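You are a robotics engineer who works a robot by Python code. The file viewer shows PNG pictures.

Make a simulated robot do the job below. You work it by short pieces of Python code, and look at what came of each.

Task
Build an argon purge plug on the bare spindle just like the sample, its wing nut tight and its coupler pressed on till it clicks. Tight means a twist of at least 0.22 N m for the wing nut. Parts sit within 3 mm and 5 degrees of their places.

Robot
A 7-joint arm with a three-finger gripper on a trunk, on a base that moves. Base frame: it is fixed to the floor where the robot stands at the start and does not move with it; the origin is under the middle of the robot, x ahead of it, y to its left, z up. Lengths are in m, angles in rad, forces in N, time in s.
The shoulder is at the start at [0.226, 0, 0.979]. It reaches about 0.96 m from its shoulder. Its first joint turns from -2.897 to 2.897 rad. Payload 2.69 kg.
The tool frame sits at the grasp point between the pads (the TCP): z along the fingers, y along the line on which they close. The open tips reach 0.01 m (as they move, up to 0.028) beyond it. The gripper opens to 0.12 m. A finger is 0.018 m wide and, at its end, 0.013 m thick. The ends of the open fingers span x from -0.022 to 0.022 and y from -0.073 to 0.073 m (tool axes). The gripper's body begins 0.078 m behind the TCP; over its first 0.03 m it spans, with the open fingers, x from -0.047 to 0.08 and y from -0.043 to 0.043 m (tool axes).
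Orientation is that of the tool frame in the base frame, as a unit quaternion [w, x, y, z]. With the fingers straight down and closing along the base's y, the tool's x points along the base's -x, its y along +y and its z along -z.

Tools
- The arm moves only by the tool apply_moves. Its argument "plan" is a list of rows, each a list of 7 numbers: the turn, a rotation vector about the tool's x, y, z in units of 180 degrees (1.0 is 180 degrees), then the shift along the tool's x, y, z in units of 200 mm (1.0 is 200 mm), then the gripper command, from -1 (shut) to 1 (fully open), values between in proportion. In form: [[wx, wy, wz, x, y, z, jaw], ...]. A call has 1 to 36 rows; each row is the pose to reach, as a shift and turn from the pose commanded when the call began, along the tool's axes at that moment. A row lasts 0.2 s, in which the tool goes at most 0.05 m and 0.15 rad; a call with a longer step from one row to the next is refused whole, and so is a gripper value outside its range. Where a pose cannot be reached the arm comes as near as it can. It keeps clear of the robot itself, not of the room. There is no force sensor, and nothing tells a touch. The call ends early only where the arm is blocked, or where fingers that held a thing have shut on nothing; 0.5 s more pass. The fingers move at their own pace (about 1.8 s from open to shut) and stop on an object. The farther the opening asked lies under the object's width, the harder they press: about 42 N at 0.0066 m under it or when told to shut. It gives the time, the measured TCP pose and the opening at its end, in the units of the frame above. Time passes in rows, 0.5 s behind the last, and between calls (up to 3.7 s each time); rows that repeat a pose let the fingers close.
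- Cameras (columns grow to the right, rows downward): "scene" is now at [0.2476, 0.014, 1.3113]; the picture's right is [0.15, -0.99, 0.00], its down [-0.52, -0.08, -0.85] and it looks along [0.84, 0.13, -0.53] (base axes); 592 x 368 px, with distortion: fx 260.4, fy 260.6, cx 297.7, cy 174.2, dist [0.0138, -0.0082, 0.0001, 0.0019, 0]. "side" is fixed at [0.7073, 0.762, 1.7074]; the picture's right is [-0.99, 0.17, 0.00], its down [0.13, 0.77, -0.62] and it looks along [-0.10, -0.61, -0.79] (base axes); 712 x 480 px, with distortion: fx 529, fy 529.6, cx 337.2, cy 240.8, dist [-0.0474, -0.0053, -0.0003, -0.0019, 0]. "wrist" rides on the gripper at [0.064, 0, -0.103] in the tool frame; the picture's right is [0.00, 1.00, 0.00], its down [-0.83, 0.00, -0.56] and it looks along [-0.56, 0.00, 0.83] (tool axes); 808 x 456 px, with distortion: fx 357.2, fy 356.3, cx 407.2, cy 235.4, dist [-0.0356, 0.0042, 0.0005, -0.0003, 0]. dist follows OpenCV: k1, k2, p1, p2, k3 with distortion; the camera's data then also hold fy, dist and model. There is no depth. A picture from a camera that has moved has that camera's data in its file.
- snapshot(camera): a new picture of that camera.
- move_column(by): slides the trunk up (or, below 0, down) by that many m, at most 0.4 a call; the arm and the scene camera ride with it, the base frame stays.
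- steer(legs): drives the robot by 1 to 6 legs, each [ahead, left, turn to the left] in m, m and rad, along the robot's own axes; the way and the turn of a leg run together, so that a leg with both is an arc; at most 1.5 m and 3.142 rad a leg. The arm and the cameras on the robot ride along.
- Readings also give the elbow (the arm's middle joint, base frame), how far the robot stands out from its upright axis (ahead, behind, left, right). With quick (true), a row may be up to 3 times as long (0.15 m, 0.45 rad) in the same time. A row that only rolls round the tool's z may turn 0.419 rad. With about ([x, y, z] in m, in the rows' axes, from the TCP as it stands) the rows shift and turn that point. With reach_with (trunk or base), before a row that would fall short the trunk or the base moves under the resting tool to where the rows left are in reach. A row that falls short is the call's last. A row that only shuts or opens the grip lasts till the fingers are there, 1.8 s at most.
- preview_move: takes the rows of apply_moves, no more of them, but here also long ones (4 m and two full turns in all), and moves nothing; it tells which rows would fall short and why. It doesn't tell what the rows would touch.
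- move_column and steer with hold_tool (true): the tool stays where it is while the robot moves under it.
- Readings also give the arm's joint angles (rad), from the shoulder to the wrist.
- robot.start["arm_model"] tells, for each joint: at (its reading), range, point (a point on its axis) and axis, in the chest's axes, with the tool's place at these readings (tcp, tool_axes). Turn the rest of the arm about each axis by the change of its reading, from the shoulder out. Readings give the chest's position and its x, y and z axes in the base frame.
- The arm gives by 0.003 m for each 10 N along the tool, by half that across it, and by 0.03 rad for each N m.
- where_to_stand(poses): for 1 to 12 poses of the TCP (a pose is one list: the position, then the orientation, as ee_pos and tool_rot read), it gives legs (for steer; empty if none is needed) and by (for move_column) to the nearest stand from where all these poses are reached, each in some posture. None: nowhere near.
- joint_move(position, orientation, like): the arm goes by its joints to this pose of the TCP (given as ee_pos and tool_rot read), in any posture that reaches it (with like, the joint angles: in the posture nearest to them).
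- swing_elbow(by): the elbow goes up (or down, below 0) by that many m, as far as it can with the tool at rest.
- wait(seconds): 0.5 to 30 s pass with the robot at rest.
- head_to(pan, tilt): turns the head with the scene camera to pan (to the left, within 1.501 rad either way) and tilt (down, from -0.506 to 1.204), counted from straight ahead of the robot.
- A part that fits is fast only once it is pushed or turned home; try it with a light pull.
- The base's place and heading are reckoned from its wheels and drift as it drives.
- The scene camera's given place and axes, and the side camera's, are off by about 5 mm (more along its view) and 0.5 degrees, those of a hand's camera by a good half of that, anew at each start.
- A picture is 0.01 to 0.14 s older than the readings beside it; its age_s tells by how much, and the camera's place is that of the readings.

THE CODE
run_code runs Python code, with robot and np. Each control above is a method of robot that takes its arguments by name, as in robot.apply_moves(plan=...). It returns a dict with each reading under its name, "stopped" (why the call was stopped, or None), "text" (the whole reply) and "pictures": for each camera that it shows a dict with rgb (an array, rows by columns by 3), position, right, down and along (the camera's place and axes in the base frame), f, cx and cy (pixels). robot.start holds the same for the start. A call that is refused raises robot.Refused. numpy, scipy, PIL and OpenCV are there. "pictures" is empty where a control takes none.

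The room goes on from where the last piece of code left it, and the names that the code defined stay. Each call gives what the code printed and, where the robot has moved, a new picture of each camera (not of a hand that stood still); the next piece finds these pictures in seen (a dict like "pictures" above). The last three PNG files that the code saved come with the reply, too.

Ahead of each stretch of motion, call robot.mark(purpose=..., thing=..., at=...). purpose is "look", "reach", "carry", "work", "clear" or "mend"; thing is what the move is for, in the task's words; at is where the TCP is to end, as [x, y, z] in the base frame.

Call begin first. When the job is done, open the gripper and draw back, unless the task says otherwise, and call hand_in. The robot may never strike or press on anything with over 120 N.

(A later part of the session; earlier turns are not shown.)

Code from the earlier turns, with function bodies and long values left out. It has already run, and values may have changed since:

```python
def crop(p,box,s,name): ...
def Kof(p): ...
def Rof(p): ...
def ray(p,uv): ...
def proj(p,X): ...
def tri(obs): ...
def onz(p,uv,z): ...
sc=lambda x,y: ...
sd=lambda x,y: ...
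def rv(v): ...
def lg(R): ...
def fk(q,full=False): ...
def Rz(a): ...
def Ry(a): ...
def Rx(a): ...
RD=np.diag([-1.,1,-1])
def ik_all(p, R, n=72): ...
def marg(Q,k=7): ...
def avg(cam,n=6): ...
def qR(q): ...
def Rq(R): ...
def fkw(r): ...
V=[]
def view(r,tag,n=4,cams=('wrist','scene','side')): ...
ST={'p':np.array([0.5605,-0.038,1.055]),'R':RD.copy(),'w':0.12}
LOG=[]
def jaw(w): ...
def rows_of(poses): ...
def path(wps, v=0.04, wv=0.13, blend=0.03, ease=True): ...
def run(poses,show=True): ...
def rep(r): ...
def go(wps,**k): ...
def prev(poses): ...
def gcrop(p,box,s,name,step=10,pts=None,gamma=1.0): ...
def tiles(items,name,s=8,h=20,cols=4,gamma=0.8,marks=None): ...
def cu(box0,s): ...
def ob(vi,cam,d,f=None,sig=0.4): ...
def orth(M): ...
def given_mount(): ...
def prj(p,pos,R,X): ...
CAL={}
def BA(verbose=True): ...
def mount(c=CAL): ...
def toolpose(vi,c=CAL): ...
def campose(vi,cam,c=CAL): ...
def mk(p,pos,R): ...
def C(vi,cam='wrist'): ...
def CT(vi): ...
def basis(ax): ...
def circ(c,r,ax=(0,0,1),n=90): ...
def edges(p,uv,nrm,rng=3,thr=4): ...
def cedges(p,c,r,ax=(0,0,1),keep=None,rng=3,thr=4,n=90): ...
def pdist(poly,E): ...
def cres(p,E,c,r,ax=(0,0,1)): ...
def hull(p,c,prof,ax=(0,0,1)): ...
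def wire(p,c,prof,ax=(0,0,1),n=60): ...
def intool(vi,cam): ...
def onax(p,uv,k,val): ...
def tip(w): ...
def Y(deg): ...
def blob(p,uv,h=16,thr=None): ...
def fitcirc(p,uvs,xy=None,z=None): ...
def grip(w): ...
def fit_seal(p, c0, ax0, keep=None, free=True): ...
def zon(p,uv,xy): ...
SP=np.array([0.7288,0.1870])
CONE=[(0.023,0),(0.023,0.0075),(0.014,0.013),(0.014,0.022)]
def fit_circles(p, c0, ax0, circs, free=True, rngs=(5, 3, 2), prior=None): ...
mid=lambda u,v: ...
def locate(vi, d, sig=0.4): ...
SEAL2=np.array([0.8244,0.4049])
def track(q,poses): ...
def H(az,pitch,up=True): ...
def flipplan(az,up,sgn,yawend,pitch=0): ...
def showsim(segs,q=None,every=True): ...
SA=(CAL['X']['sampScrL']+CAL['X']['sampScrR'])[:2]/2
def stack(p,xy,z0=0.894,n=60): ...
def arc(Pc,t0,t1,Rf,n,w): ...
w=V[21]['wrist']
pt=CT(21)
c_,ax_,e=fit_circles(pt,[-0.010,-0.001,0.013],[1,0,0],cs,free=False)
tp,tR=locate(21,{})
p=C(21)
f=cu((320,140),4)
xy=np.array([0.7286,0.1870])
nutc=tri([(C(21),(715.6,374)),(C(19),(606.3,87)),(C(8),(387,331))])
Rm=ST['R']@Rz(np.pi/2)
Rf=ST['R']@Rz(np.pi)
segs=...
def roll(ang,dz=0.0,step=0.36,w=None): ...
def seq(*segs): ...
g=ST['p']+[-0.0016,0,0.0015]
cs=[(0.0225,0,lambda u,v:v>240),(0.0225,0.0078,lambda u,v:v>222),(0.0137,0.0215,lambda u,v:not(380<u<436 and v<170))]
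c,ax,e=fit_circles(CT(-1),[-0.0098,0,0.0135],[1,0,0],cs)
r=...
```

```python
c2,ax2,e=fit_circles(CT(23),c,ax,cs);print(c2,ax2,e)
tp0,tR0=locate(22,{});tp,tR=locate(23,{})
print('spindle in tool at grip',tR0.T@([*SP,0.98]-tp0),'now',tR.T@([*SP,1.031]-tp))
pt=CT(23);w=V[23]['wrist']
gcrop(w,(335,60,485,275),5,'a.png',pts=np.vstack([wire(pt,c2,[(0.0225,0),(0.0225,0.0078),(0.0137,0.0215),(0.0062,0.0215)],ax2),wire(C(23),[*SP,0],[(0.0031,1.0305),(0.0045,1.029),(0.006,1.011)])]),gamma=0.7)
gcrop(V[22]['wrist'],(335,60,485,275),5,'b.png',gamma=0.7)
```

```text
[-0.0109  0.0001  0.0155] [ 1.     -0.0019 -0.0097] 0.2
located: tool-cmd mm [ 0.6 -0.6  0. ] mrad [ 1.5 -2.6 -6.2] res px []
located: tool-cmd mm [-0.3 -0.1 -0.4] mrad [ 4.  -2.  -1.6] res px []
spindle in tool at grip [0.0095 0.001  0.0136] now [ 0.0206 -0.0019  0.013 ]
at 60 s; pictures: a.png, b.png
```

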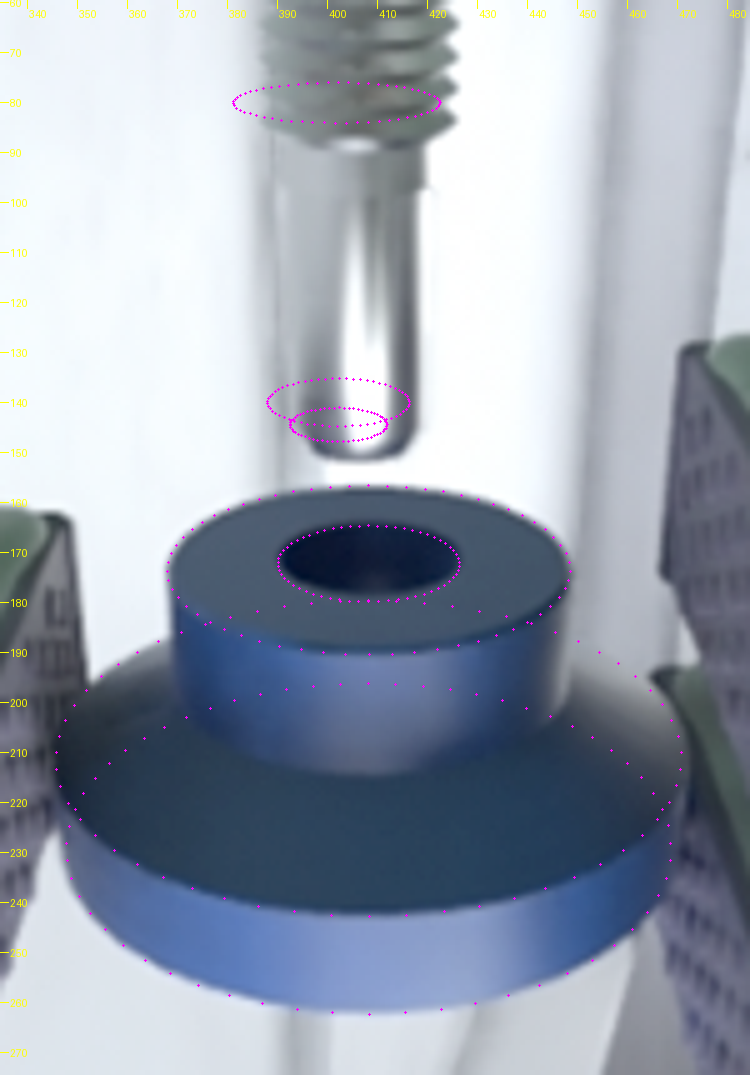

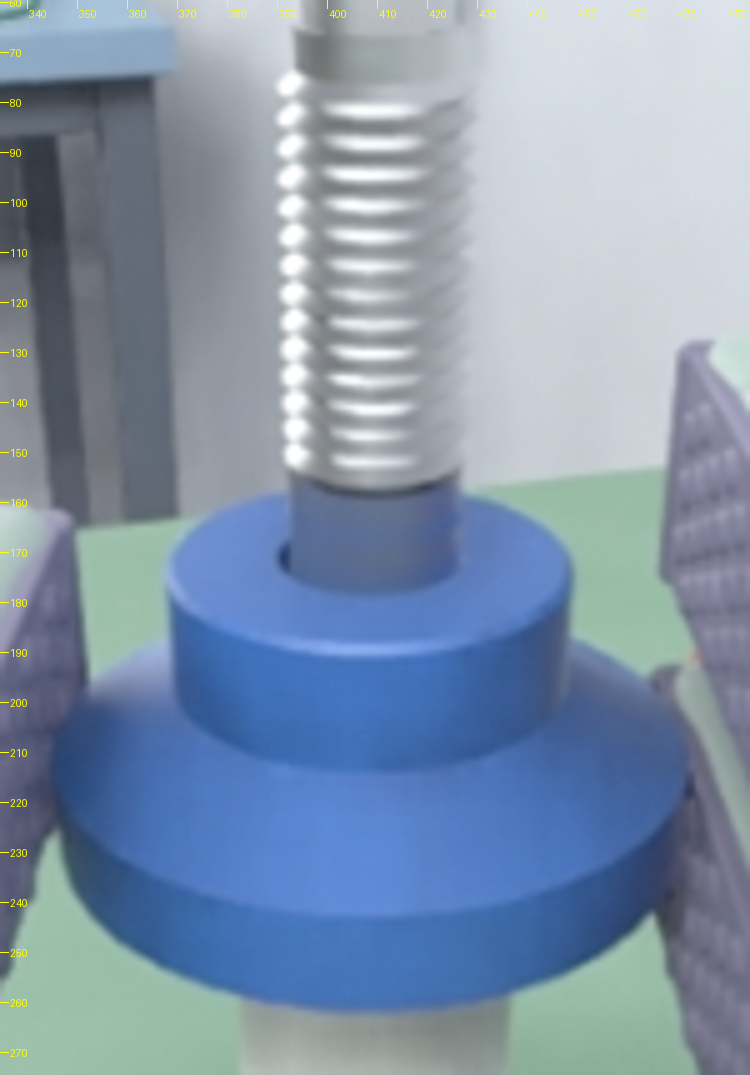

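```python
xy=ST['p'][:2]+[0.0006,-0.0002]
robot.mark(purpose='carry',thing='second blue cone, turned over, onto the spindle',at=[*xy,0.973])
r=run(seq(([([*xy,1.048],None,None),([*xy,1.012],None,None)],dict(v=0.006,blend=0.002)),([([*xy,0.973],None,None)],dict(v=0.012))));v=view(r,'cone2 on')
print(fit_circles(CT(-1),c,ax,cs))
def leave(yaw):
    g=ST['p']
    return [([(g+[0,-0.004,0.05],H(90,20,False),0.075),([0.745,0.215,1.085],H(90,60,False),None),([0.80,0.345,1.05],Y(90+(yaw-90)*0.3),None),([*SEAL2,0.96],Y(yaw),None),([*SEAL2,0.90],None,None)],{})]
for yaw in (120,150):
    pl=seq(*leave(yaw));o=track(r['joint angles'],pl)
    for (p_,R_,_),x in list(zip(pl,o))[::2]+[(pl[-1],o[-1])]: print(np.round(p_,3),np.round(x[0],2),round(x[1],3),np.round(x[2],2))
    prev(pl)
```

```text
t 63.0 cmd [0.7278 0.1738 0.973 ] ee-cmd mm [-0.8 -0.1 -1.8] fk-cmd [ 0.1  0.3 -0.9] rot [ 0.003  -0.0029 -0.003 ] w 0.0448 
  q [1.302, 1.592, -1.749, 1.88, 0.082, 1.0, 1.356] chest [0.1826, 0.1124, 1.0346] elbow [0.4121, -0.2264, 1.0356]
view 24 cone2 on
(array([-0.0109,  0.    ,  0.0153]), array([ 0.9999,  0.0078, -0.0091]), 0.21)
[0.728 0.173 0.982] [ 1.3   1.66 -1.73  1.89  0.08  0.99  1.39] 0.0 [ 0.41 -0.23  1.06]
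[0.728 0.171 1.018] [ 1.3   1.91 -1.67  1.89  0.05  1.    1.53] 0.0 [ 0.41 -0.21  1.15]
[0.733 0.184 1.043] [ 1.26  2.13 -1.63  1.86 -0.02  1.02  1.69] 0.0 [ 0.41 -0.17  1.22]
[0.739 0.2   1.065] [ 1.17  2.16 -1.49  1.79 -0.31  1.11  2.02] 0.0 [ 0.43 -0.15  1.24]
[0.749 0.224 1.081] [ 0.99  2.16 -1.4   1.69 -0.6   1.31  2.3 ] 0.0 [ 0.47 -0.12  1.24]
[0.773 0.282 1.067] [ 0.66  2.16 -1.48  1.53 -0.82  1.48  2.41] 0.0 [ 0.54 -0.04  1.24]
[0.798 0.341 1.047] [ 0.31  2.16 -1.65  1.3  -0.97  1.64  2.41] 0.0 [0.58 0.05 1.23]
[0.816 0.385 0.991] [ 0.15  2.15 -1.87  1.23 -0.93  1.52  2.15] 0.0 [0.59 0.1  1.22]
[0.824 0.405 0.919] [ 0.07  2.1  -2.02  1.24 -0.92  1.38  2.03] 0.0 [0.6  0.12 1.2 ]
[0.824 0.405 0.9  ] [ 0.06  2.08 -2.04  1.26 -0.92  1.34  2.04] 0.0 [0.61 0.12 1.2 ]
every row is in reach
[0.728 0.173 0.982] [ 1.3   1.66 -1.73  1.89  0.08  0.99  1.4 ] 0.0 [ 0.41 -0.23  1.06]
[0.728 0.171 1.019] [ 1.3   1.92 -1.67  1.89  0.05  1.    1.54] 0.0 [ 0.41 -0.21  1.15]
[0.734 0.185 1.044] [ 1.26  2.14 -1.63  1.86 -0.02  1.02  1.7 ] 0.0 [ 0.41 -0.17  1.23]
[0.74  0.201 1.066] [ 1.16  2.16 -1.48  1.79 -0.33  1.12  2.04] 0.0 [ 0.43 -0.15  1.24]
[0.75  0.227 1.081] [ 0.97  2.16 -1.4   1.68 -0.61  1.32  2.29] 0.0 [ 0.48 -0.11  1.24]
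[0.773 0.281 1.067] [ 0.67  2.16 -1.48  1.52 -0.81  1.48  2.33] 0.0 [ 0.54 -0.04  1.24]
[0.796 0.335 1.052] [ 0.34  2.16 -1.63  1.32 -0.96  1.64  2.27] 0.0 [0.58 0.04 1.23]
[0.807 0.363 1.024] [ 0.23  2.16 -1.75  1.26 -0.96  1.6   2.03] 0.0 [0.59 0.08 1.23]
[0.816 0.384 0.992] [ 0.15  2.14 -1.85  1.23 -0.95  1.53  1.77] 0.0 [0.59 0.1  1.22]
[0.824 0.403 0.955] [ 0.09  2.1  -1.92  1.2  -0.96  1.48  1.51] 0.0 [0.6  0.12 1.2 ]
[0.824 0.405 0.9  ] [ 0.08  2.05 -1.98  1.26 -0.98  1.37  1.54] 0.0 [0.61 0.12 1.19]
[0.824 0.405 0.9  ] [ 0.08  2.05 -1.98  1.26 -0.98  1.37  1.54] 0.0 [0.61 0.12 1.19]
every row is in reach
at 63 s; pictures: scene, wrist, side
```

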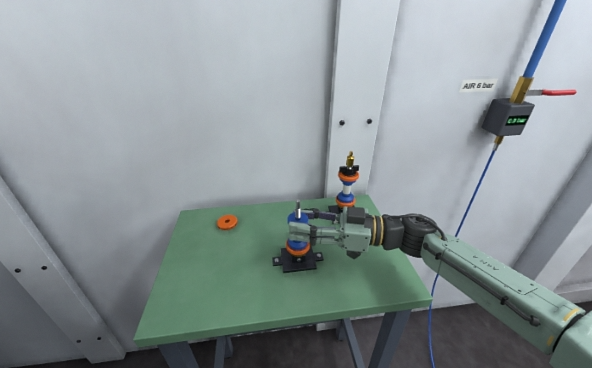

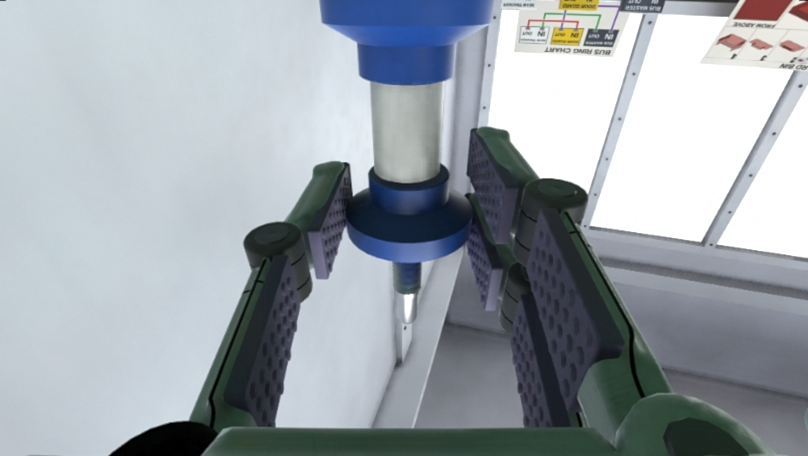

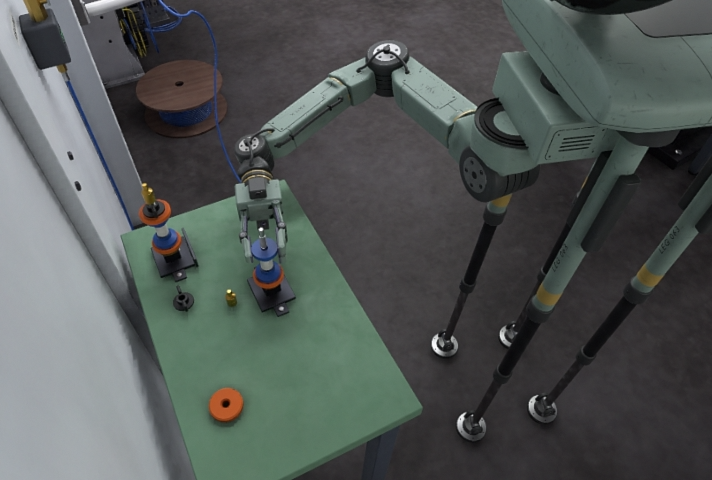

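```python
NT=np.array([0.958,0.286,0]);p=C(0,'scene')
for q in [(130,332),(260,309),(440,287),(300,311),(60,349)]: X=onz(p,q,0);print(q,X,X@NT)
X=tri([(C(0,'scene'),(305,96)),(C(0,'side'),(77.5,186))]);print('pillar bolt',X,X[0]@NT)
def boxes(w):
    t=tip(w);h=w/2
    return [((-.022,h,t-.05),(.022,h+.015,t)),((-.009,-h-.015,t-.05),(.009,-h,t)),((-.023,min(h,.018),-.08),(.023,max(h+.021,.04),t-.045)),((-.01,-max(h+.021,.04),-.08),(.01,-min(h,.018),t-.045)),
     ((-.028,-.045,-.14),(.028,.045,-.078)),((-.05,-.025,-.135),(0,.025,-.09)),((.05,-.018,-.14),(.086,.018,-.095)),((-.04,-.04,-.2),(.04,.04,-.14))]
def cyl(xy,r,z0,z1): return np.vstack([circ([*xy,z],r,n=16) for z in np.linspace(z0,z1,int((z1-z0)/0.005)+2)])
OB={'spindle':np.vstack([cyl(SP,.006,.98,1.031),cyl(SP,.023,.974,.982),cyl(SP,.028,.86,.91)]),'sample':np.vstack([cyl(SA,.028,.85,1.015),cyl(SA,.01,1.015,1.058)])}
def clear(pl,q=None):
    S=[(ST['p'],ST['R'],ST['w'])]+pl;D=[]
    for a,b in zip(S[:-1],S[1:]):
        for s in (.33,.67,1): D.append((a[0]+(b[0]-a[0])*s,a[1]@rv(lg(a[1].T@b[1])*s),b[2]))
    o=track(LOG[-1]['r']['joint angles'] if q is None else q,pl)
    for k,Pt in OB.items():
        d=[min(np.linalg.norm(np.maximum(np.maximum(np.array(lo)-(Pt-p)@R,(Pt-p)@R-hi),0),axis=1).min() for lo,hi in boxes(w)) for p,R,w in D]
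        fa=[]
        for _,_,e,wr in o:
            t=np.clip((Pt-e)@(wr-e)/((wr-e)@(wr-e)),0,1);fa.append(np.linalg.norm(Pt-e-np.outer(t,wr-e),axis=1).min())
        print(k,'hand %.3f at row %d'%(min(d),np.argmin(d)//3),'after row 3: %.3f'%min(d[min(9,len(d)-1):]),'forearm axis %.3f'%min(fa))
    print('rows',len(pl),'q end',np.round(o[-1][0],2),'err',max(x[1] for x in o))
pl=seq(('g',0.066),*leave(155));clear(pl);prev(pl)
```

```text
(130, 332) [0.7807 0.9111 0.    ] 1.008519408425061
(260, 309) [0.9834 0.3218 0.    ] 1.0341481054982655
(440, 287) [ 1.2571 -0.6363  0.    ] 1.0223364363996765
(300, 311) [1.0038 0.1153 0.    ] 0.9945677493116241
(60, 349) [0.6636 1.1791 0.    ] 0.9729848167446681
pillar bolt (array([1.0111, 0.1046, 1.0976]), [np.float64(0.00011666365603933236), np.float64(0.0001166636560394349)]) 0.9985862753943608
spindle hand 0.009 at row 0 after row 3: 0.015 forearm axis 0.144
sample hand 0.105 at row 3 after row 3: 0.105 forearm axis 0.207
rows 23 q end [ 0.08  2.04 -1.98  1.26 -0.99  1.38  1.45] err 8.34234495250061e-05
every row is in reach
at 63 s; pictures: scene, wrist, side
```

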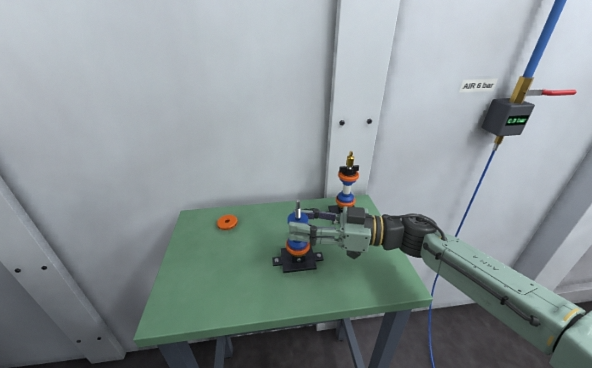

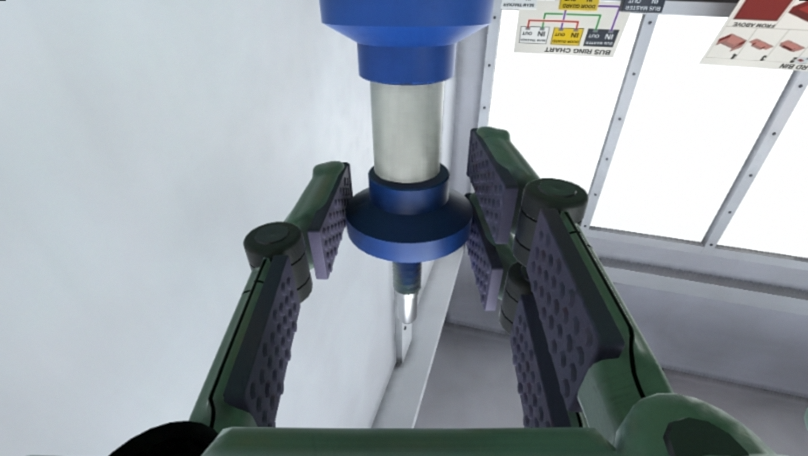

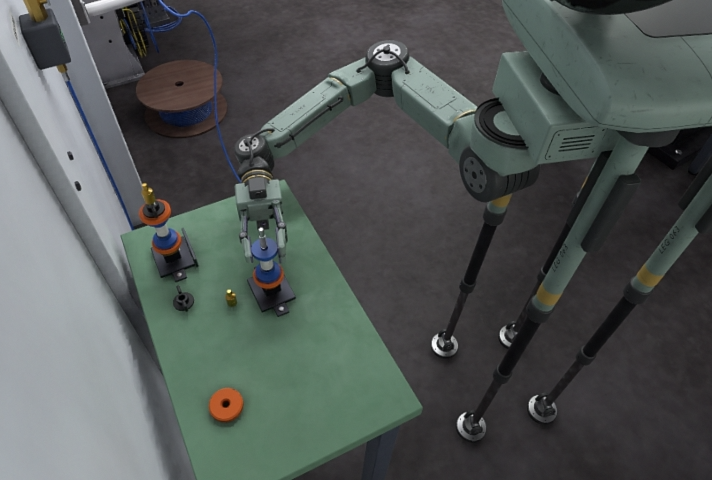

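```python
g=ST['p']
pl=seq(('g',0.066),([(g+[0,-0.005,0.055],H(90,20,False),0.075),([0.737,0.208,1.088],H(90,60,False),None),([0.80,0.345,1.055],Y(110),None),([*SEAL2,0.96],Y(155),None),([*SEAL2,0.898],None,None)],{}));clear(pl)
robot.mark(purpose='clear',thing='second blue cone on the spindle',at=[float(x) for x in g])
r=run(pl[:1])
robot.mark(purpose='reach',thing='second orange seal of the purge plug',at=[*SEAL2,0.877])
r=run(pl[1:]);v=view(r,'hover seal2')
tp,tR=locate(-1,{});s2=fit_seal(C(-1),[*SEAL2,0.8485],[0,0,1],free=False);print('seal2',s2)
```

```text
spindle hand 0.009 at row 0 after row 3: 0.015 forearm axis 0.142
sample hand 0.105 at row 3 after row 3: 0.105 forearm axis 0.207
rows 23 q end [ 0.08  2.04 -1.97  1.26 -0.99  1.37  1.45] err 9.526848043397773e-05
t 63.8 cmd [0.7278 0.1738 0.973 ] ee-cmd mm [-0.8 -0.1 -1.8] fk-cmd [ 0.1  0.3 -0.9] rot [ 0.003  -0.0029 -0.003 ] w 0.0659 
  q [1.302, 1.592, -1.749, 1.88, 0.082, 1.0, 1.356] chest [0.1826, 0.1124, 1.0346] elbow [0.4121, -0.2264, 1.0356]
t 69.6 cmd [0.8244 0.4049 0.898 ] ee-cmd mm [0.3 0.1 0. ] fk-cmd [ 0.7  1.1 -0.1] rot [ 0.002  -0.0004 -0.0012] w 0.074 
  q [0.141, 1.785, -1.595, 1.255, -1.358, 1.611, 1.553] chest [0.1827, 0.1123, 1.0346] elbow [0.6371, 0.0965, 1.1087]
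view 25 hover seal2
located: tool-cmd mm [ 0.2  0.4 -0.1] mrad [ 3.  -0.3 -0.2] res px []
seal2 (array([0.8236, 0.4053, 0.8483]), array([ 0., -0.,  1.]), np.float64(0.10012844584553392))
at 70 s; pictures: scene, wrist, side
```

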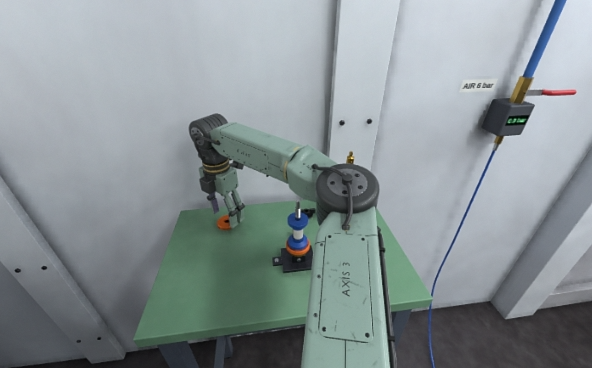

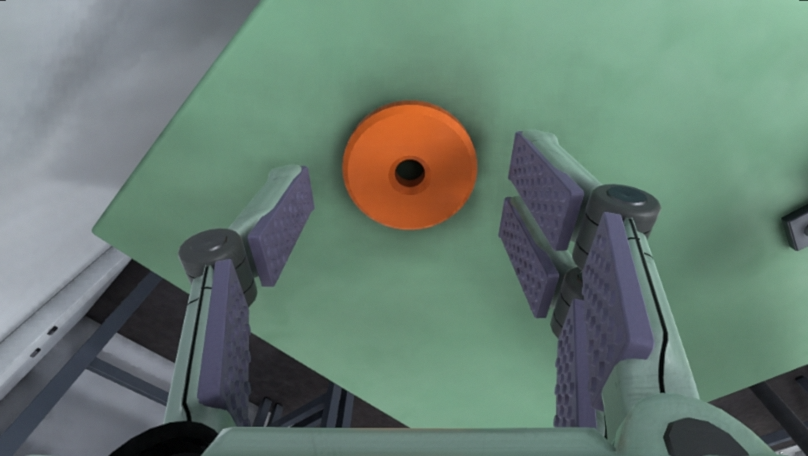

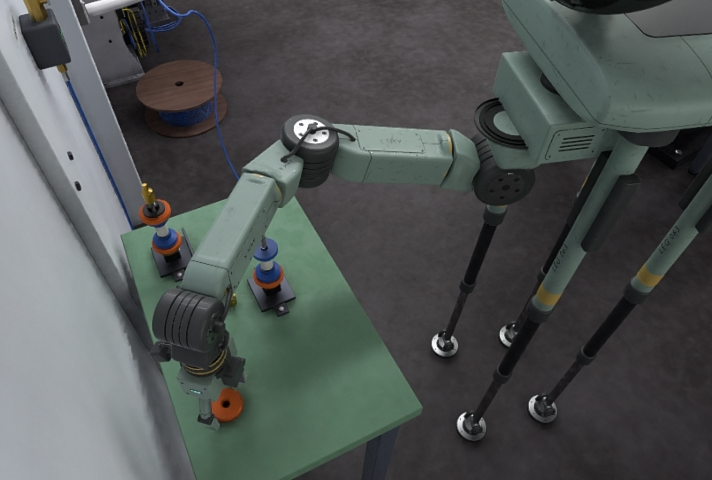

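```python
robot.mark(purpose='reach',thing='second orange seal of the purge plug',at=[*SEAL2,0.877])
r=run(seq(([([0.8235,0.4049,0.8775],None,0.066)],dict(v=0.012)),('g',0.0515)))
if 0.052<r['grip_width']<0.058 and not r['stopped']:
    robot.mark(purpose='carry',thing='second orange seal onto the spindle',at=[*SP,1.013])
    pl=seq(([([0.815,0.40,0.94],None,None),([0.762,0.265,1.078],Y(205),None),([*(SP+[0.001,0.002]),1.078],Y(225),None)],{}),([([*SP,1.069],None,None)],dict(v=0.01)));clear(pl)
    r=run(pl);v=view(r,'seal2 over spindle')
    w=V[-1]['wrist'];tp,tR=locate(-1,{});p=C(-1)
    c,ax,e=fit_seal(CT(-1),[0,0,0.03],[0,0,-1]);print(c,ax,e);hole=tp+tR@c;print('hole',hole,'err mm',(hole[:2]-SP)*1e3)
    tiles([(w,proj(p,CAL['X'][k])[0],k) for k in ('scrL','coupler','cornerNR','sampScrL')],'b.png')
```

```text
t 71.5 cmd [0.8235 0.4049 0.8775] ee-cmd mm [-0.5  0.4  1.3] fk-cmd [0.3 0.8 0.3] rot [ 0.002  -0.0004 -0.0012] w 0.0552 
  q [0.147, 1.761, -1.614, 1.276, -1.375, 1.583, 1.564] chest [0.1826, 0.1123, 1.0346] elbow [0.6382, 0.0937, 1.0991]
spindle hand 0.021 at row 10 after row 3: 0.021 forearm axis 0.091
sample hand 0.149 at row 13 after row 3: 0.149 forearm axis 0.246
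rows 14 q end [ 0.75  1.9  -1.13  1.71 -1.16  1.93  0.32] err 8.676177948150569e-05
t 74.7 cmd [0.7288 0.187  1.069 ] ee-cmd mm [-0.1 -0.2  1.3] fk-cmd [-0.   0.1  1.6] rot [ 0.0037  0.0015 -0.0014] w 0.0552 
  q [0.761, 1.916, -1.147, 1.702, -1.145, 1.915, 0.311] chest [0.1826, 0.1124, 1.0347] elbow [0.5465, -0.0938, 1.1705]
view 26 seal2 over spindle
located: tool-cmd mm [-0.3 -0.4  1.4] mrad [ 3.   1.2 -3. ] res px []
[0.0003 0.0004 0.0301] [ 0.0076  0.0073 -0.9999] 0.1722263432988553
hole [0.7289 0.1867 1.0403] err mm [ 0.0995 -0.3475]
at 75 s; pictures: scene, wrist, side, b.png
```

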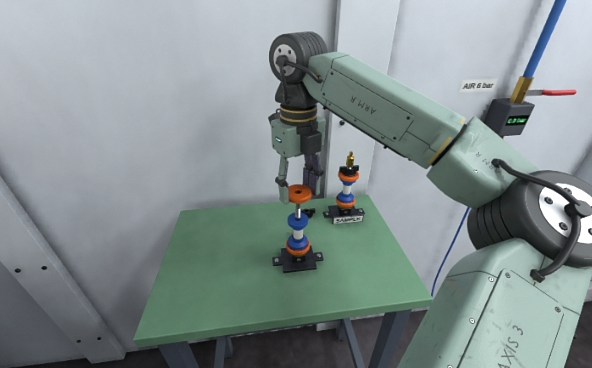

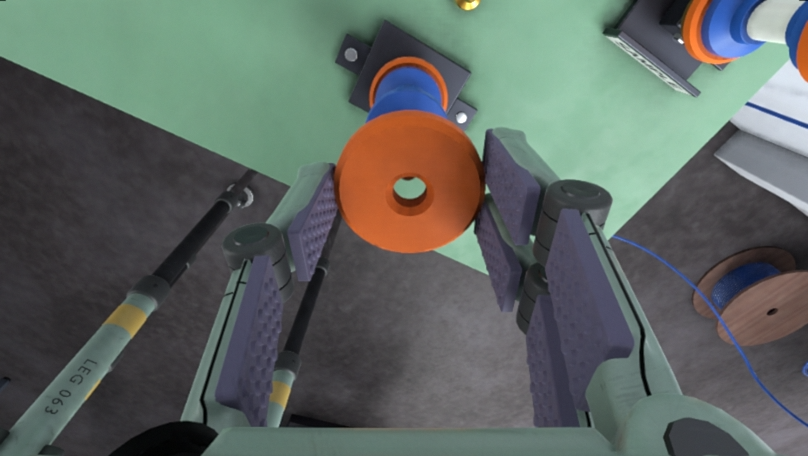

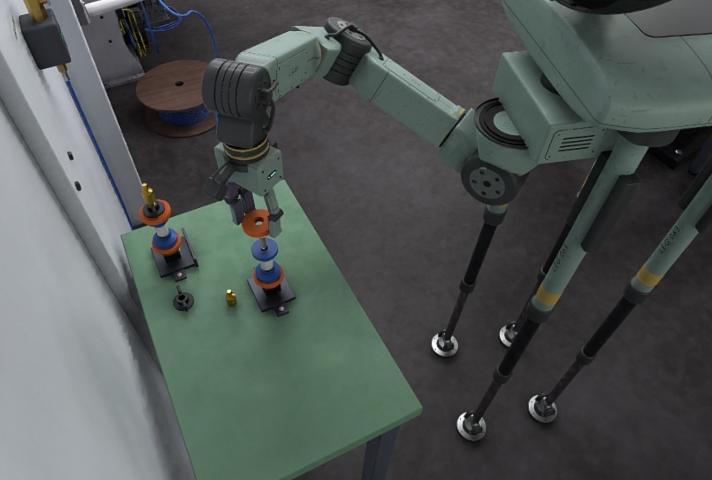

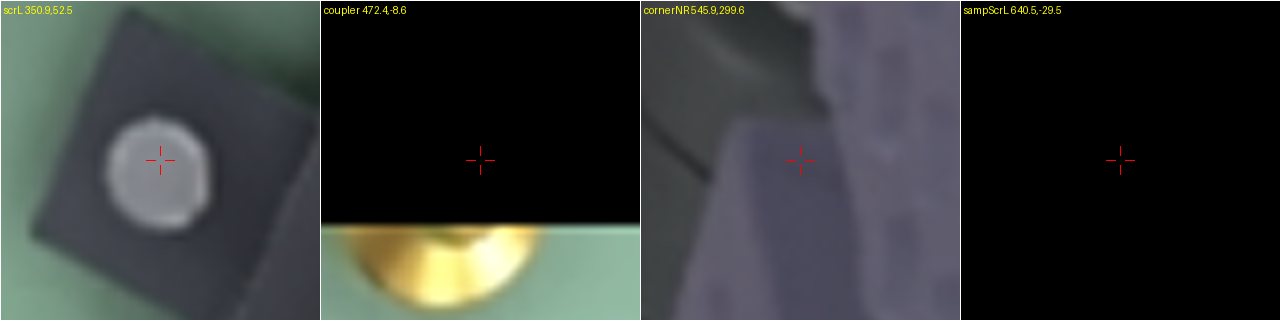

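```python
def screws(vi,ks=('scrL','scrR'),h=12):
    p=C(vi);return {k:blob(V[vi]['wrist'],proj(p,CAL['X'][k])[0],h) for k in ks}
tp,tR=locate(26,screws(26));hole=tp+tR@c;print('hole',hole,'err mm',(hole[:2]-SP)*1e3)
xy=ST['p'][:2]-(hole[:2]-SP);assert np.linalg.norm(xy-SP)<0.0025
robot.mark(purpose='carry',thing='second orange seal onto the spindle',at=[*xy,1.0125])
r=run(seq(([([*xy,1.064],None,None),([*xy,1.0125],None,None)],dict(v=0.009,blend=0.002))));v=view(r,'seal2 on')
print(fit_seal(CT(-1),[0,0,0.03],[0,0,-1]))
# the loose nut's shape, from earlier views
f19=cu((480,40),8);f8=cu((345,280),10);f21=cu((660,320),8)
for nm,a,b,c_ in [('wing+ outer top',(1030,128),(535,282),(160,100)),('wing+ inner top',(1028,295),(478,472),(328,258)),('wing- inner top',(1030,495),(365,685),(645,528)),('wing- outer top',(1028,628),(303,845),(890,738))]:
    print(nm,tri([(C(19),f19(*a)),(C(8),f8(*b)),(C(21),f21(*c_))]))
NUT=np.array([0.8949,0.1867]);p=C(8)
print('hub',fitcirc(p,[f8(*q) for q in [(243,505),(602,515),(440,632),(400,393)]],NUT,0.865))
print('flange top',fitcirc(p,[f8(*q) for q in [(120,340),(750,345),(420,130),(200,480)]],NUT,0.851))
print('flange bot',fitcirc(p,[f8(*q) for q in [(420,105),(250,155),(650,178)]],NUT,0.849))
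```

```text
located: tool-cmd mm [0.4 0.2 1.1] mrad [ 3.8  0.3 -2.9] res px [ 0.2 -0.  -0.2 -0.7]
hole [0.7296 0.1873 1.04  ] err mm [0.8447 0.2611]
t 76.6 cmd [0.728  0.1867 1.0125] ee-cmd mm [-0.9  0.6 -1.1] fk-cmd [ 0.2  0.2 -0.1] rot [ 0.0037  0.0015 -0.0014] w 0.0552 
  q [0.81, 1.892, -1.255, 1.813, -1.173, 1.78, 0.318] chest [0.1826, 0.1123, 1.0347] elbow [0.54, -0.1089, 1.16]
view 27 seal2 on
(array([0.0003, 0.0004, 0.0302]), array([ 0.0064, -0.0018, -1.    ]), np.float64(0.17150319237765915))
wing+ outer top (array([0.8866, 0.2113, 0.8709]), [np.float64(0.00038772059746170536), np.float64(0.0008779845272921664), np.float64(0.0010678162048729635)])
wing+ inner top (array([0.8911, 0.1969, 0.8709]), [np.float64(0.0013603635087753893), np.float64(0.0009496892258671229), np.float64(0.0007295942842564999)])
wing- inner top (array([0.8973, 0.1766, 0.8703]), [np.float64(0.0008087318019101351), np.float64(0.0008304977565605949), np.float64(0.0006980305460501615)])
wing- outer top (array([0.9015, 0.1625, 0.8708]), [np.float64(0.000687636957744452), np.float64(0.0004654276910657893), np.float64(0.0004269557097464186)])
hub [0.8645 0.0107]
flange top [0.8517 0.0196]
flange bot [0.8476 0.0176]
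at 77 s; pictures: scene, wrist, side
```

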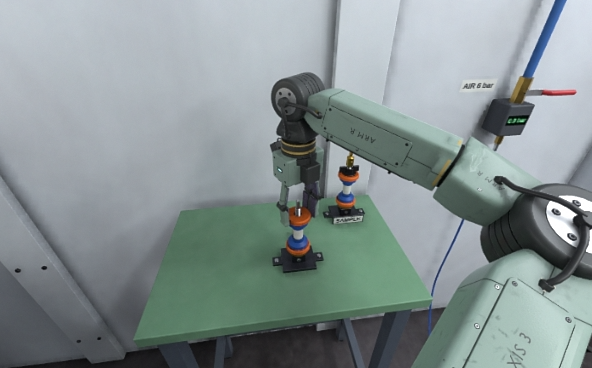

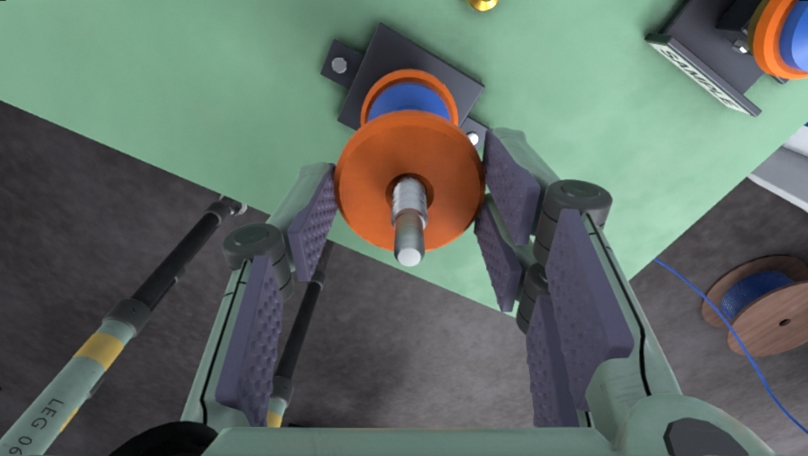

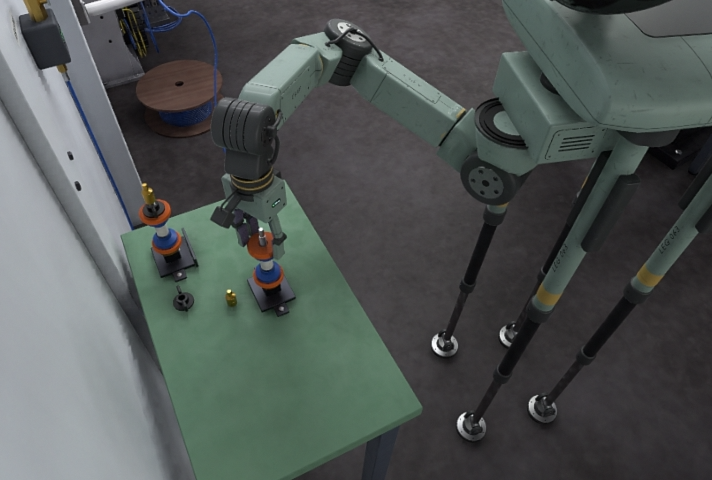

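```python
OB['spindle']=np.vstack([OB['spindle'],cyl(SP,.028,.984,.994)])
g=ST['p']
pl=seq(('g',0.066),([([g[0],g[1],1.073],None,None),([0.80,0.195,1.07],Y(255),0.05),([*NUT,0.985],Y(287),0.038),([*NUT,0.912],None,None)],dict(blend=0.02)));clear(pl);prev(pl)
o=track(r['joint angles'],pl+[(np.r_[NUT,0.88],Y(287),0.03)]);print(o[-1])
```

```text
spindle hand 0.005 at row 1 after row 3: 0.015 forearm axis 0.130
sample hand 0.035 at row 13 after row 3: 0.035 forearm axis 0.120
rows 14 q end [ 0.5   1.67 -1.4   1.24 -1.53  1.76 -1.11] err 1.15172445097234e-05
every row is in reach
(array([ 0.5116,  1.63  , -1.431 ,  1.2676, -1.5555,  1.7217, -1.106 ]), np.float64(3.4365509341630678e-06), array([ 0.613 , -0.0333,  1.0607]), array([0.8949, 0.1867, 1.1154]))
at 77 s; pictures: scene, wrist, side
```

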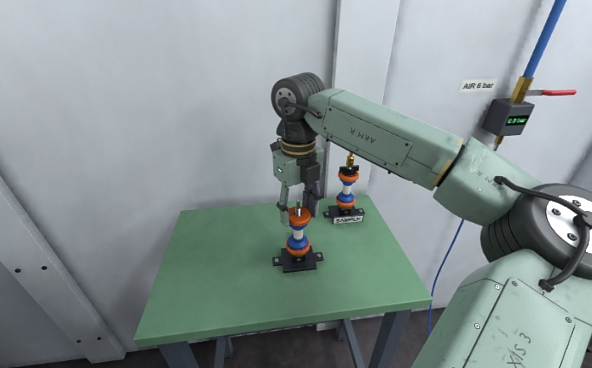

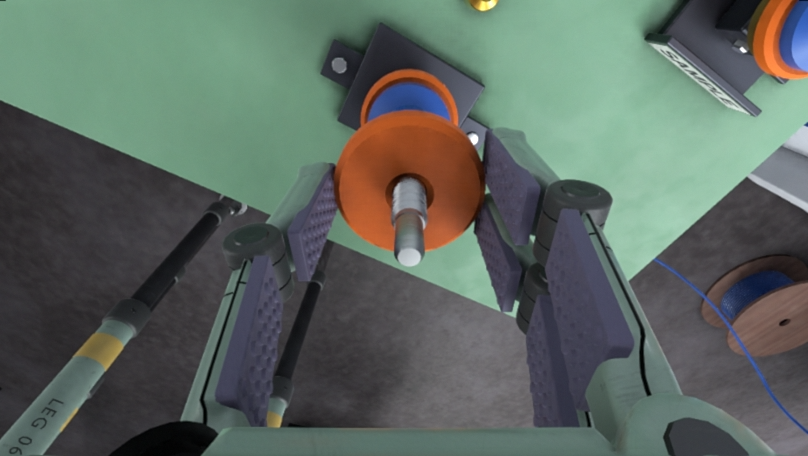

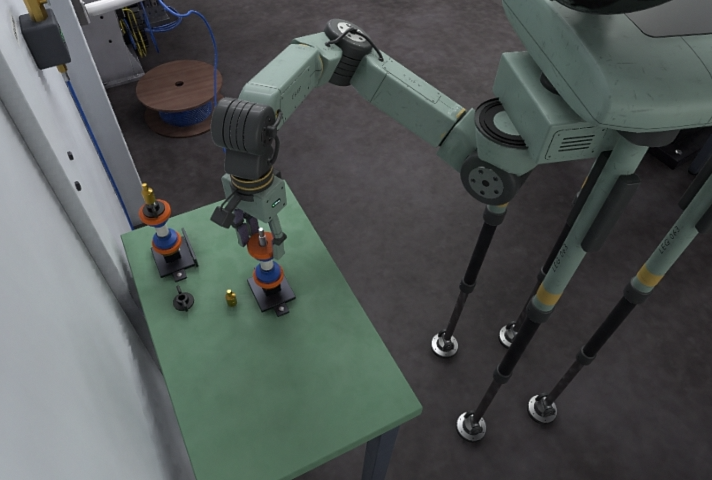

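```python
robot.mark(purpose='clear',thing='second orange seal on the spindle',at=[float(x) for x in g])
r=run(pl[:1],show=False)
robot.mark(purpose='reach',thing='wing nut',at=[*NUT,0.881])
r=run(pl[1:]);v=view(r,'hover nut')
tp,tR=locate(-1,screws(-1,('sampScrL',),16));p=C(-1)
x=fitcirc(p,cedges(p,[*NUT,0.851],0.0196,rng=5),z=0.851);print('flange',x)
NUTP=[(0.0195,0),(0.0195,0.003),(0.0108,0.003),(0.0108,0.016),(0.006,0.016)]
def nutwire(p,c,az,R=np.eye(3)):
    e=np.array([np.cos(az),np.sin(az),0]);n=np.array([-e[1],e[0],0])
    Pw=[e*s*a+n*t+[0,0,0.0215] for s in (1,-1) for t in (.0027,-.0027) for a in np.linspace(.010,.027,12)]+[e*s*.027+n*t+[0,0,h] for s in (1,-1) for t in (.0027,-.0027) for h in np.linspace(.006,.0215,8)]
    Pn=np.vstack([circ([0,0,h],r_,n=60) for r_,h in NUTP]+[Pw]);return proj(p,np.array(c)+Pn@R.T)
gcrop(V[-1]['wrist'],(330,80,490,230),6,'a.png',pts=nutwire(p,[*x[:2],0.8485],np.radians(107)),gamma=0.6)
```

```text
t 80.5 cmd [0.8949 0.1867 0.912 ] ee-cmd mm [-0.6  0.5  1.1] fk-cmd [0.1 1.3 2.1] rot [-0.0016  0.0012 -0.0029] w 0.0377 
  q [0.503, 1.74, -1.492, 1.234, -1.436, 1.702, -1.121] chest [0.1825, 0.1123, 1.0348] elbow [0.6106, -0.0293, 1.0961]
view 28 hover nut
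located: tool-cmd mm [0.9 1.  1.1] mrad [-2.2  2.1 -1.1] res px [ 0.6 -0.3]
flange [0.8961 0.1861 0.0202]
at 80 s; pictures: scene, wrist, side, a.png
```

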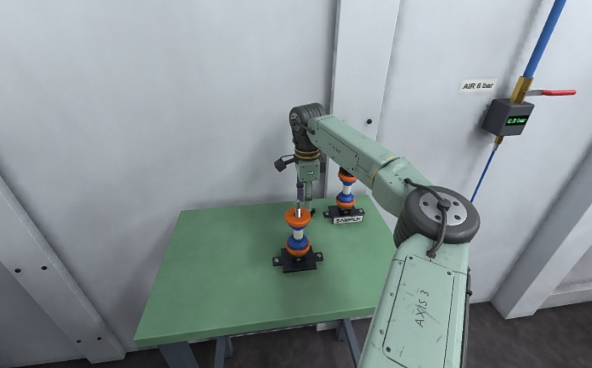

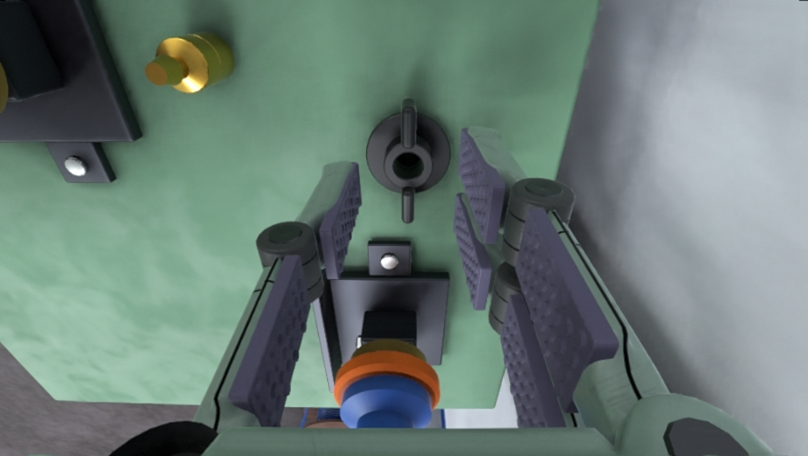

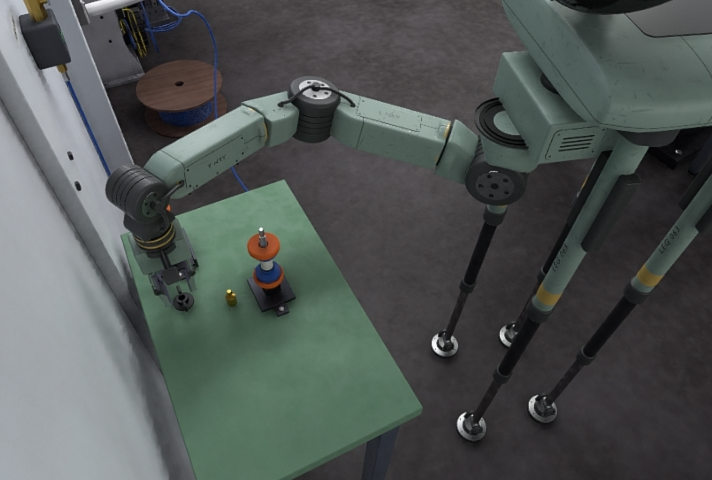

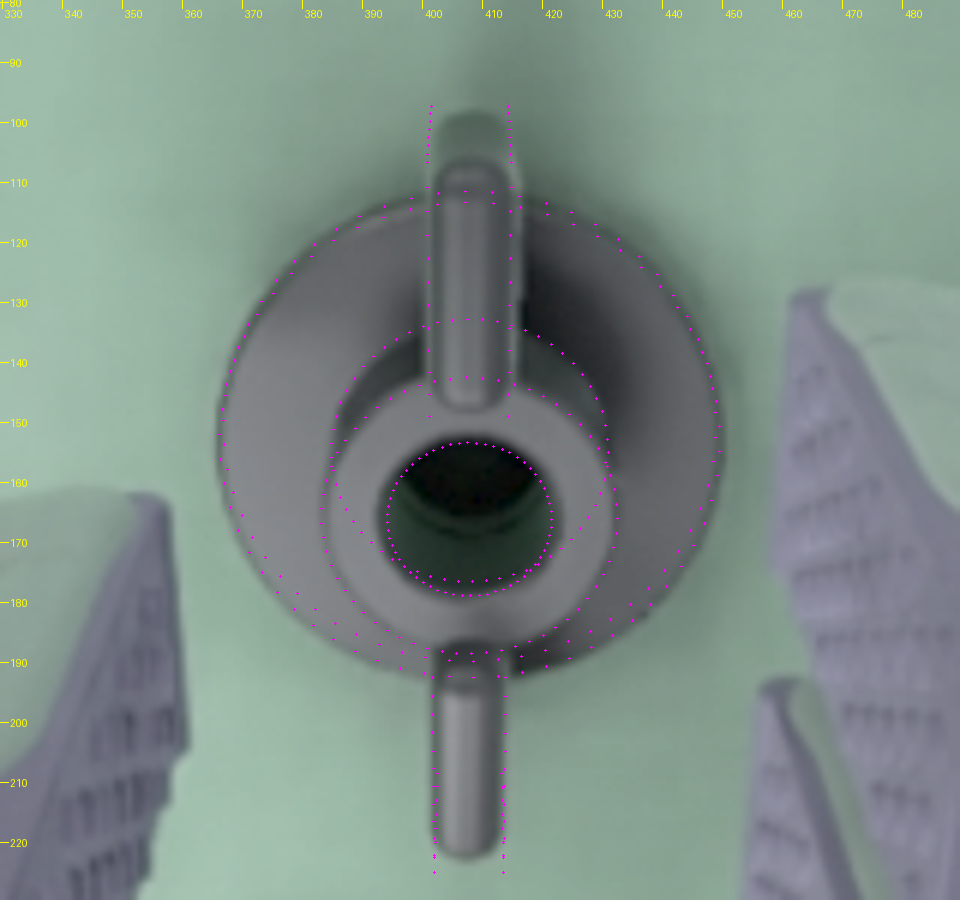

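```python
robot.mark(purpose='reach',thing='wing nut',at=[*NUT,0.881])
g=np.array([0.8952,0.1855,0.8808])
r=run(seq(([(g,None,0.031)],dict(v=0.014)),('g',0.0135)))
if 0.018<r['grip_width']<0.023 and not r['stopped']:
    v=view(r,'grip nut',cams=('wrist',))
    robot.mark(purpose='carry',thing='wing nut onto the spindle',at=[*SP,1.04])
    pl=seq(([([0.893,0.187,0.96],None,None),([0.80,0.19,1.08],Y(350),None),([*(SP+[0.003,0]),1.08],Y(403),None)],dict(wv=0.14)),([([*SP,1.072],None,None)],dict(v=0.01)));clear(pl)
    r=run(pl);v=view(r,'nut over spindle');print(r["joints allow a turn about the tool's z of"])
    w=V[-1]['wrist'];tp,tR=locate(-1,screws(-1));p=C(-1)
    nc=[(0.020,0.002,lambda u,v:(v<160 or v>200) and not 397<u<420 and 380<u<434),(0.0068,0.016,None)]
    for vi in (-2,-1): c,ax,e=fit_circles(CT(vi),[0,0,0.033],[0,0,-1],nc,free=False,prior=lambda x:np.array([(x[2]-0.033)*1e3]*20));print(c,ax,e)
    hole=tp+tR@c;print('hole',hole,'err mm',(hole[:2]-SP)*1e3)
    gcrop(w,(330,90,490,270),5,'a.png',pts=nutwire(CT(-1),c,0,RD),gamma=0.6);gcrop(V[-2]['wrist'],(330,90,490,270),5,'b.png',pts=nutwire(CT(-1),c,0,RD),gamma=0.6)
```

```text
t 82.6 cmd [0.8952 0.1855 0.8808] ee-cmd mm [0.1 0.6 1.7] fk-cmd [-0.   0.8  1.9] rot [-0.0044  0.0008 -0.0029] w 0.0204 
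  q [0.517, 1.7, -1.52, 1.264, -1.463, 1.658, -1.112] chest [0.1826, 0.1124, 1.0348] elbow [0.612, -0.0356, 1.0819]
view 29 grip nut
spindle hand 0.014 at row 19 after row 3: 0.014 forearm axis 0.130
sample hand 0.034 at row 0 after row 3: 0.056 forearm axis 0.115
rows 20 q end [ 0.73  1.86 -1.1   1.7  -1.19  1.98 -2.77] err 8.620817058625465e-05
t 86.9 cmd [0.7288 0.187  1.072 ] ee-cmd mm [ 1.4 -0.1  0.6] fk-cmd [0.8 0.2 0.6] rot [-0.0019 -0.0007 -0.0014] w 0.0204 
  q [0.742, 1.892, -1.124, 1.695, -1.169, 1.95, -2.786] chest [0.1827, 0.1123, 1.0347] elbow [0.5494, -0.0912, 1.1627]
view 30 nut over spindle
[5.934, -0.175]
located: tool-cmd mm [1.3 0.1 0.2] mrad [-2.1 -0.3 -1.7] res px [-0.6  0.   0.3 -0.1]
[0.0003 0.0008 0.033 ] [ 0. -0. -1.] 0.15
[0.0002 0.0008 0.033 ] [ 0.  0. -1.] 0.22
hole [0.7295 0.1874 1.0393] err mm [0.6502 0.4113]
at 87 s; pictures: scene, wrist, side, a.png, b.png
```

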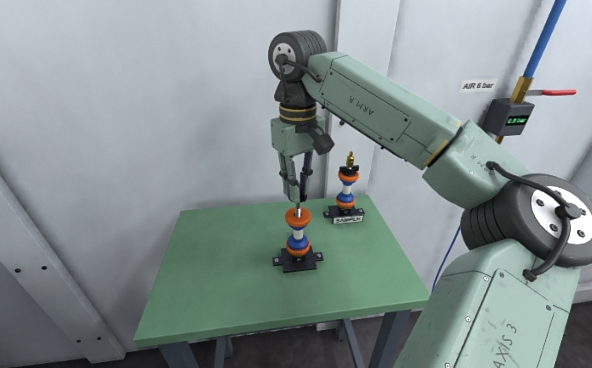

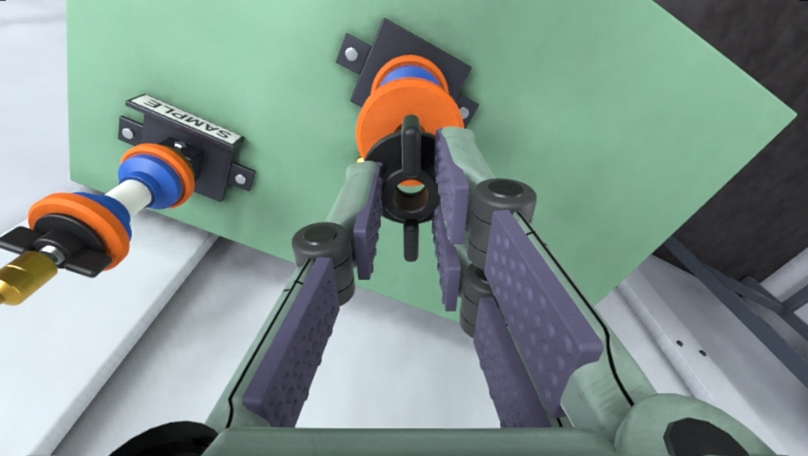

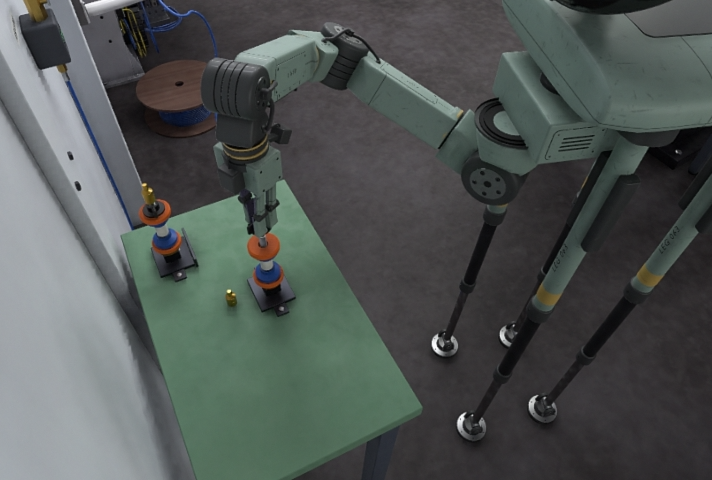

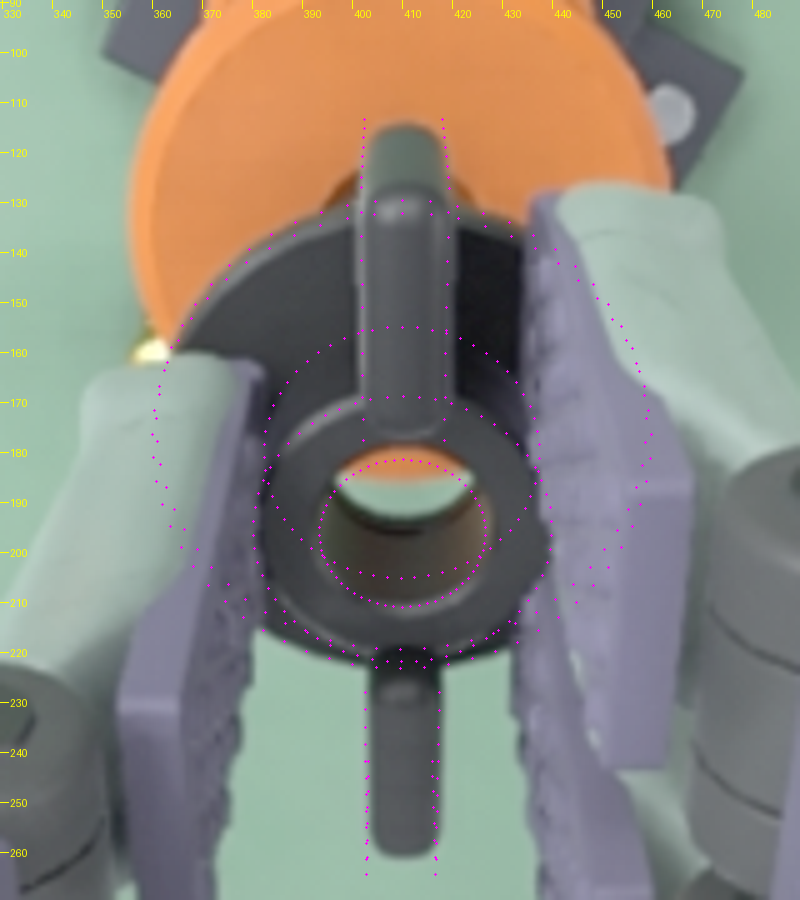

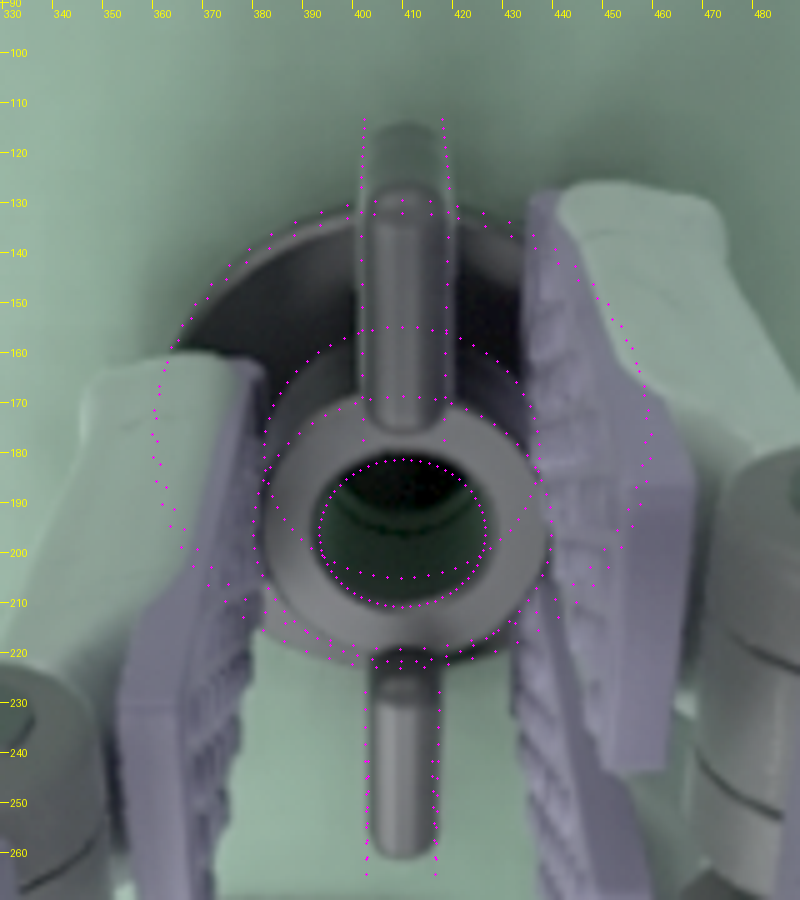

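```python
NC=np.array([0.0002,0.0008,0.0335])
xy=ST['p'][:2]-(hole[:2]-SP)
robot.mark(purpose='carry',thing='wing nut onto the spindle',at=[*xy,1.04])
r=run(seq(([([*xy,1.068],None,None),([*xy,1.040],None,None)],dict(v=0.006,blend=0.002))));v=view(r,'nut on thread')
def tipshow(vi,name='a.png'):
    tp,tR=toolpose(vi);pt=CT(vi);z=tp[2]-1.0308
    gcrop(V[vi]['wrist'],(350,100,470,280),5,name,pts=wire(pt,[*NC[:2],z],[(0.0031,0)],n=20),gamma=0.6);print('tip expected at',proj(pt,[*NC[:2],z])[0],'tool z',tp[2])
def ztool(v_): return 1.0308+onax(CT(-1),(410,v_),0,NC[0])[2]
tp,tR=locate(-1,screws(-1,('scrR',)));tipshow(-1)
```

```text
t 88.6 cmd [0.7281 0.1866 1.04  ] ee-cmd mm [0.9 0.7 0.3] fk-cmd [ 0.   1.6 -0.2] rot [-0.0026  0.0011 -0.0032] w 0.0204 
  q [0.759, 1.843, -1.157, 1.765, -1.206, 1.906, -2.766] chest [0.1826, 0.1123, 1.0347] elbow [0.5548, -0.1021, 1.1439]
view 31 nut on thread
located: tool-cmd mm [ 0.3  0.6 -1. ] mrad [-2.1 -0.8 -4.1] res px [-0.5 -0.2]
tip expected at [410.4041 208.5673] tool z 1.03904025846215
at 89 s; pictures: scene, wrist, side, a.png
```

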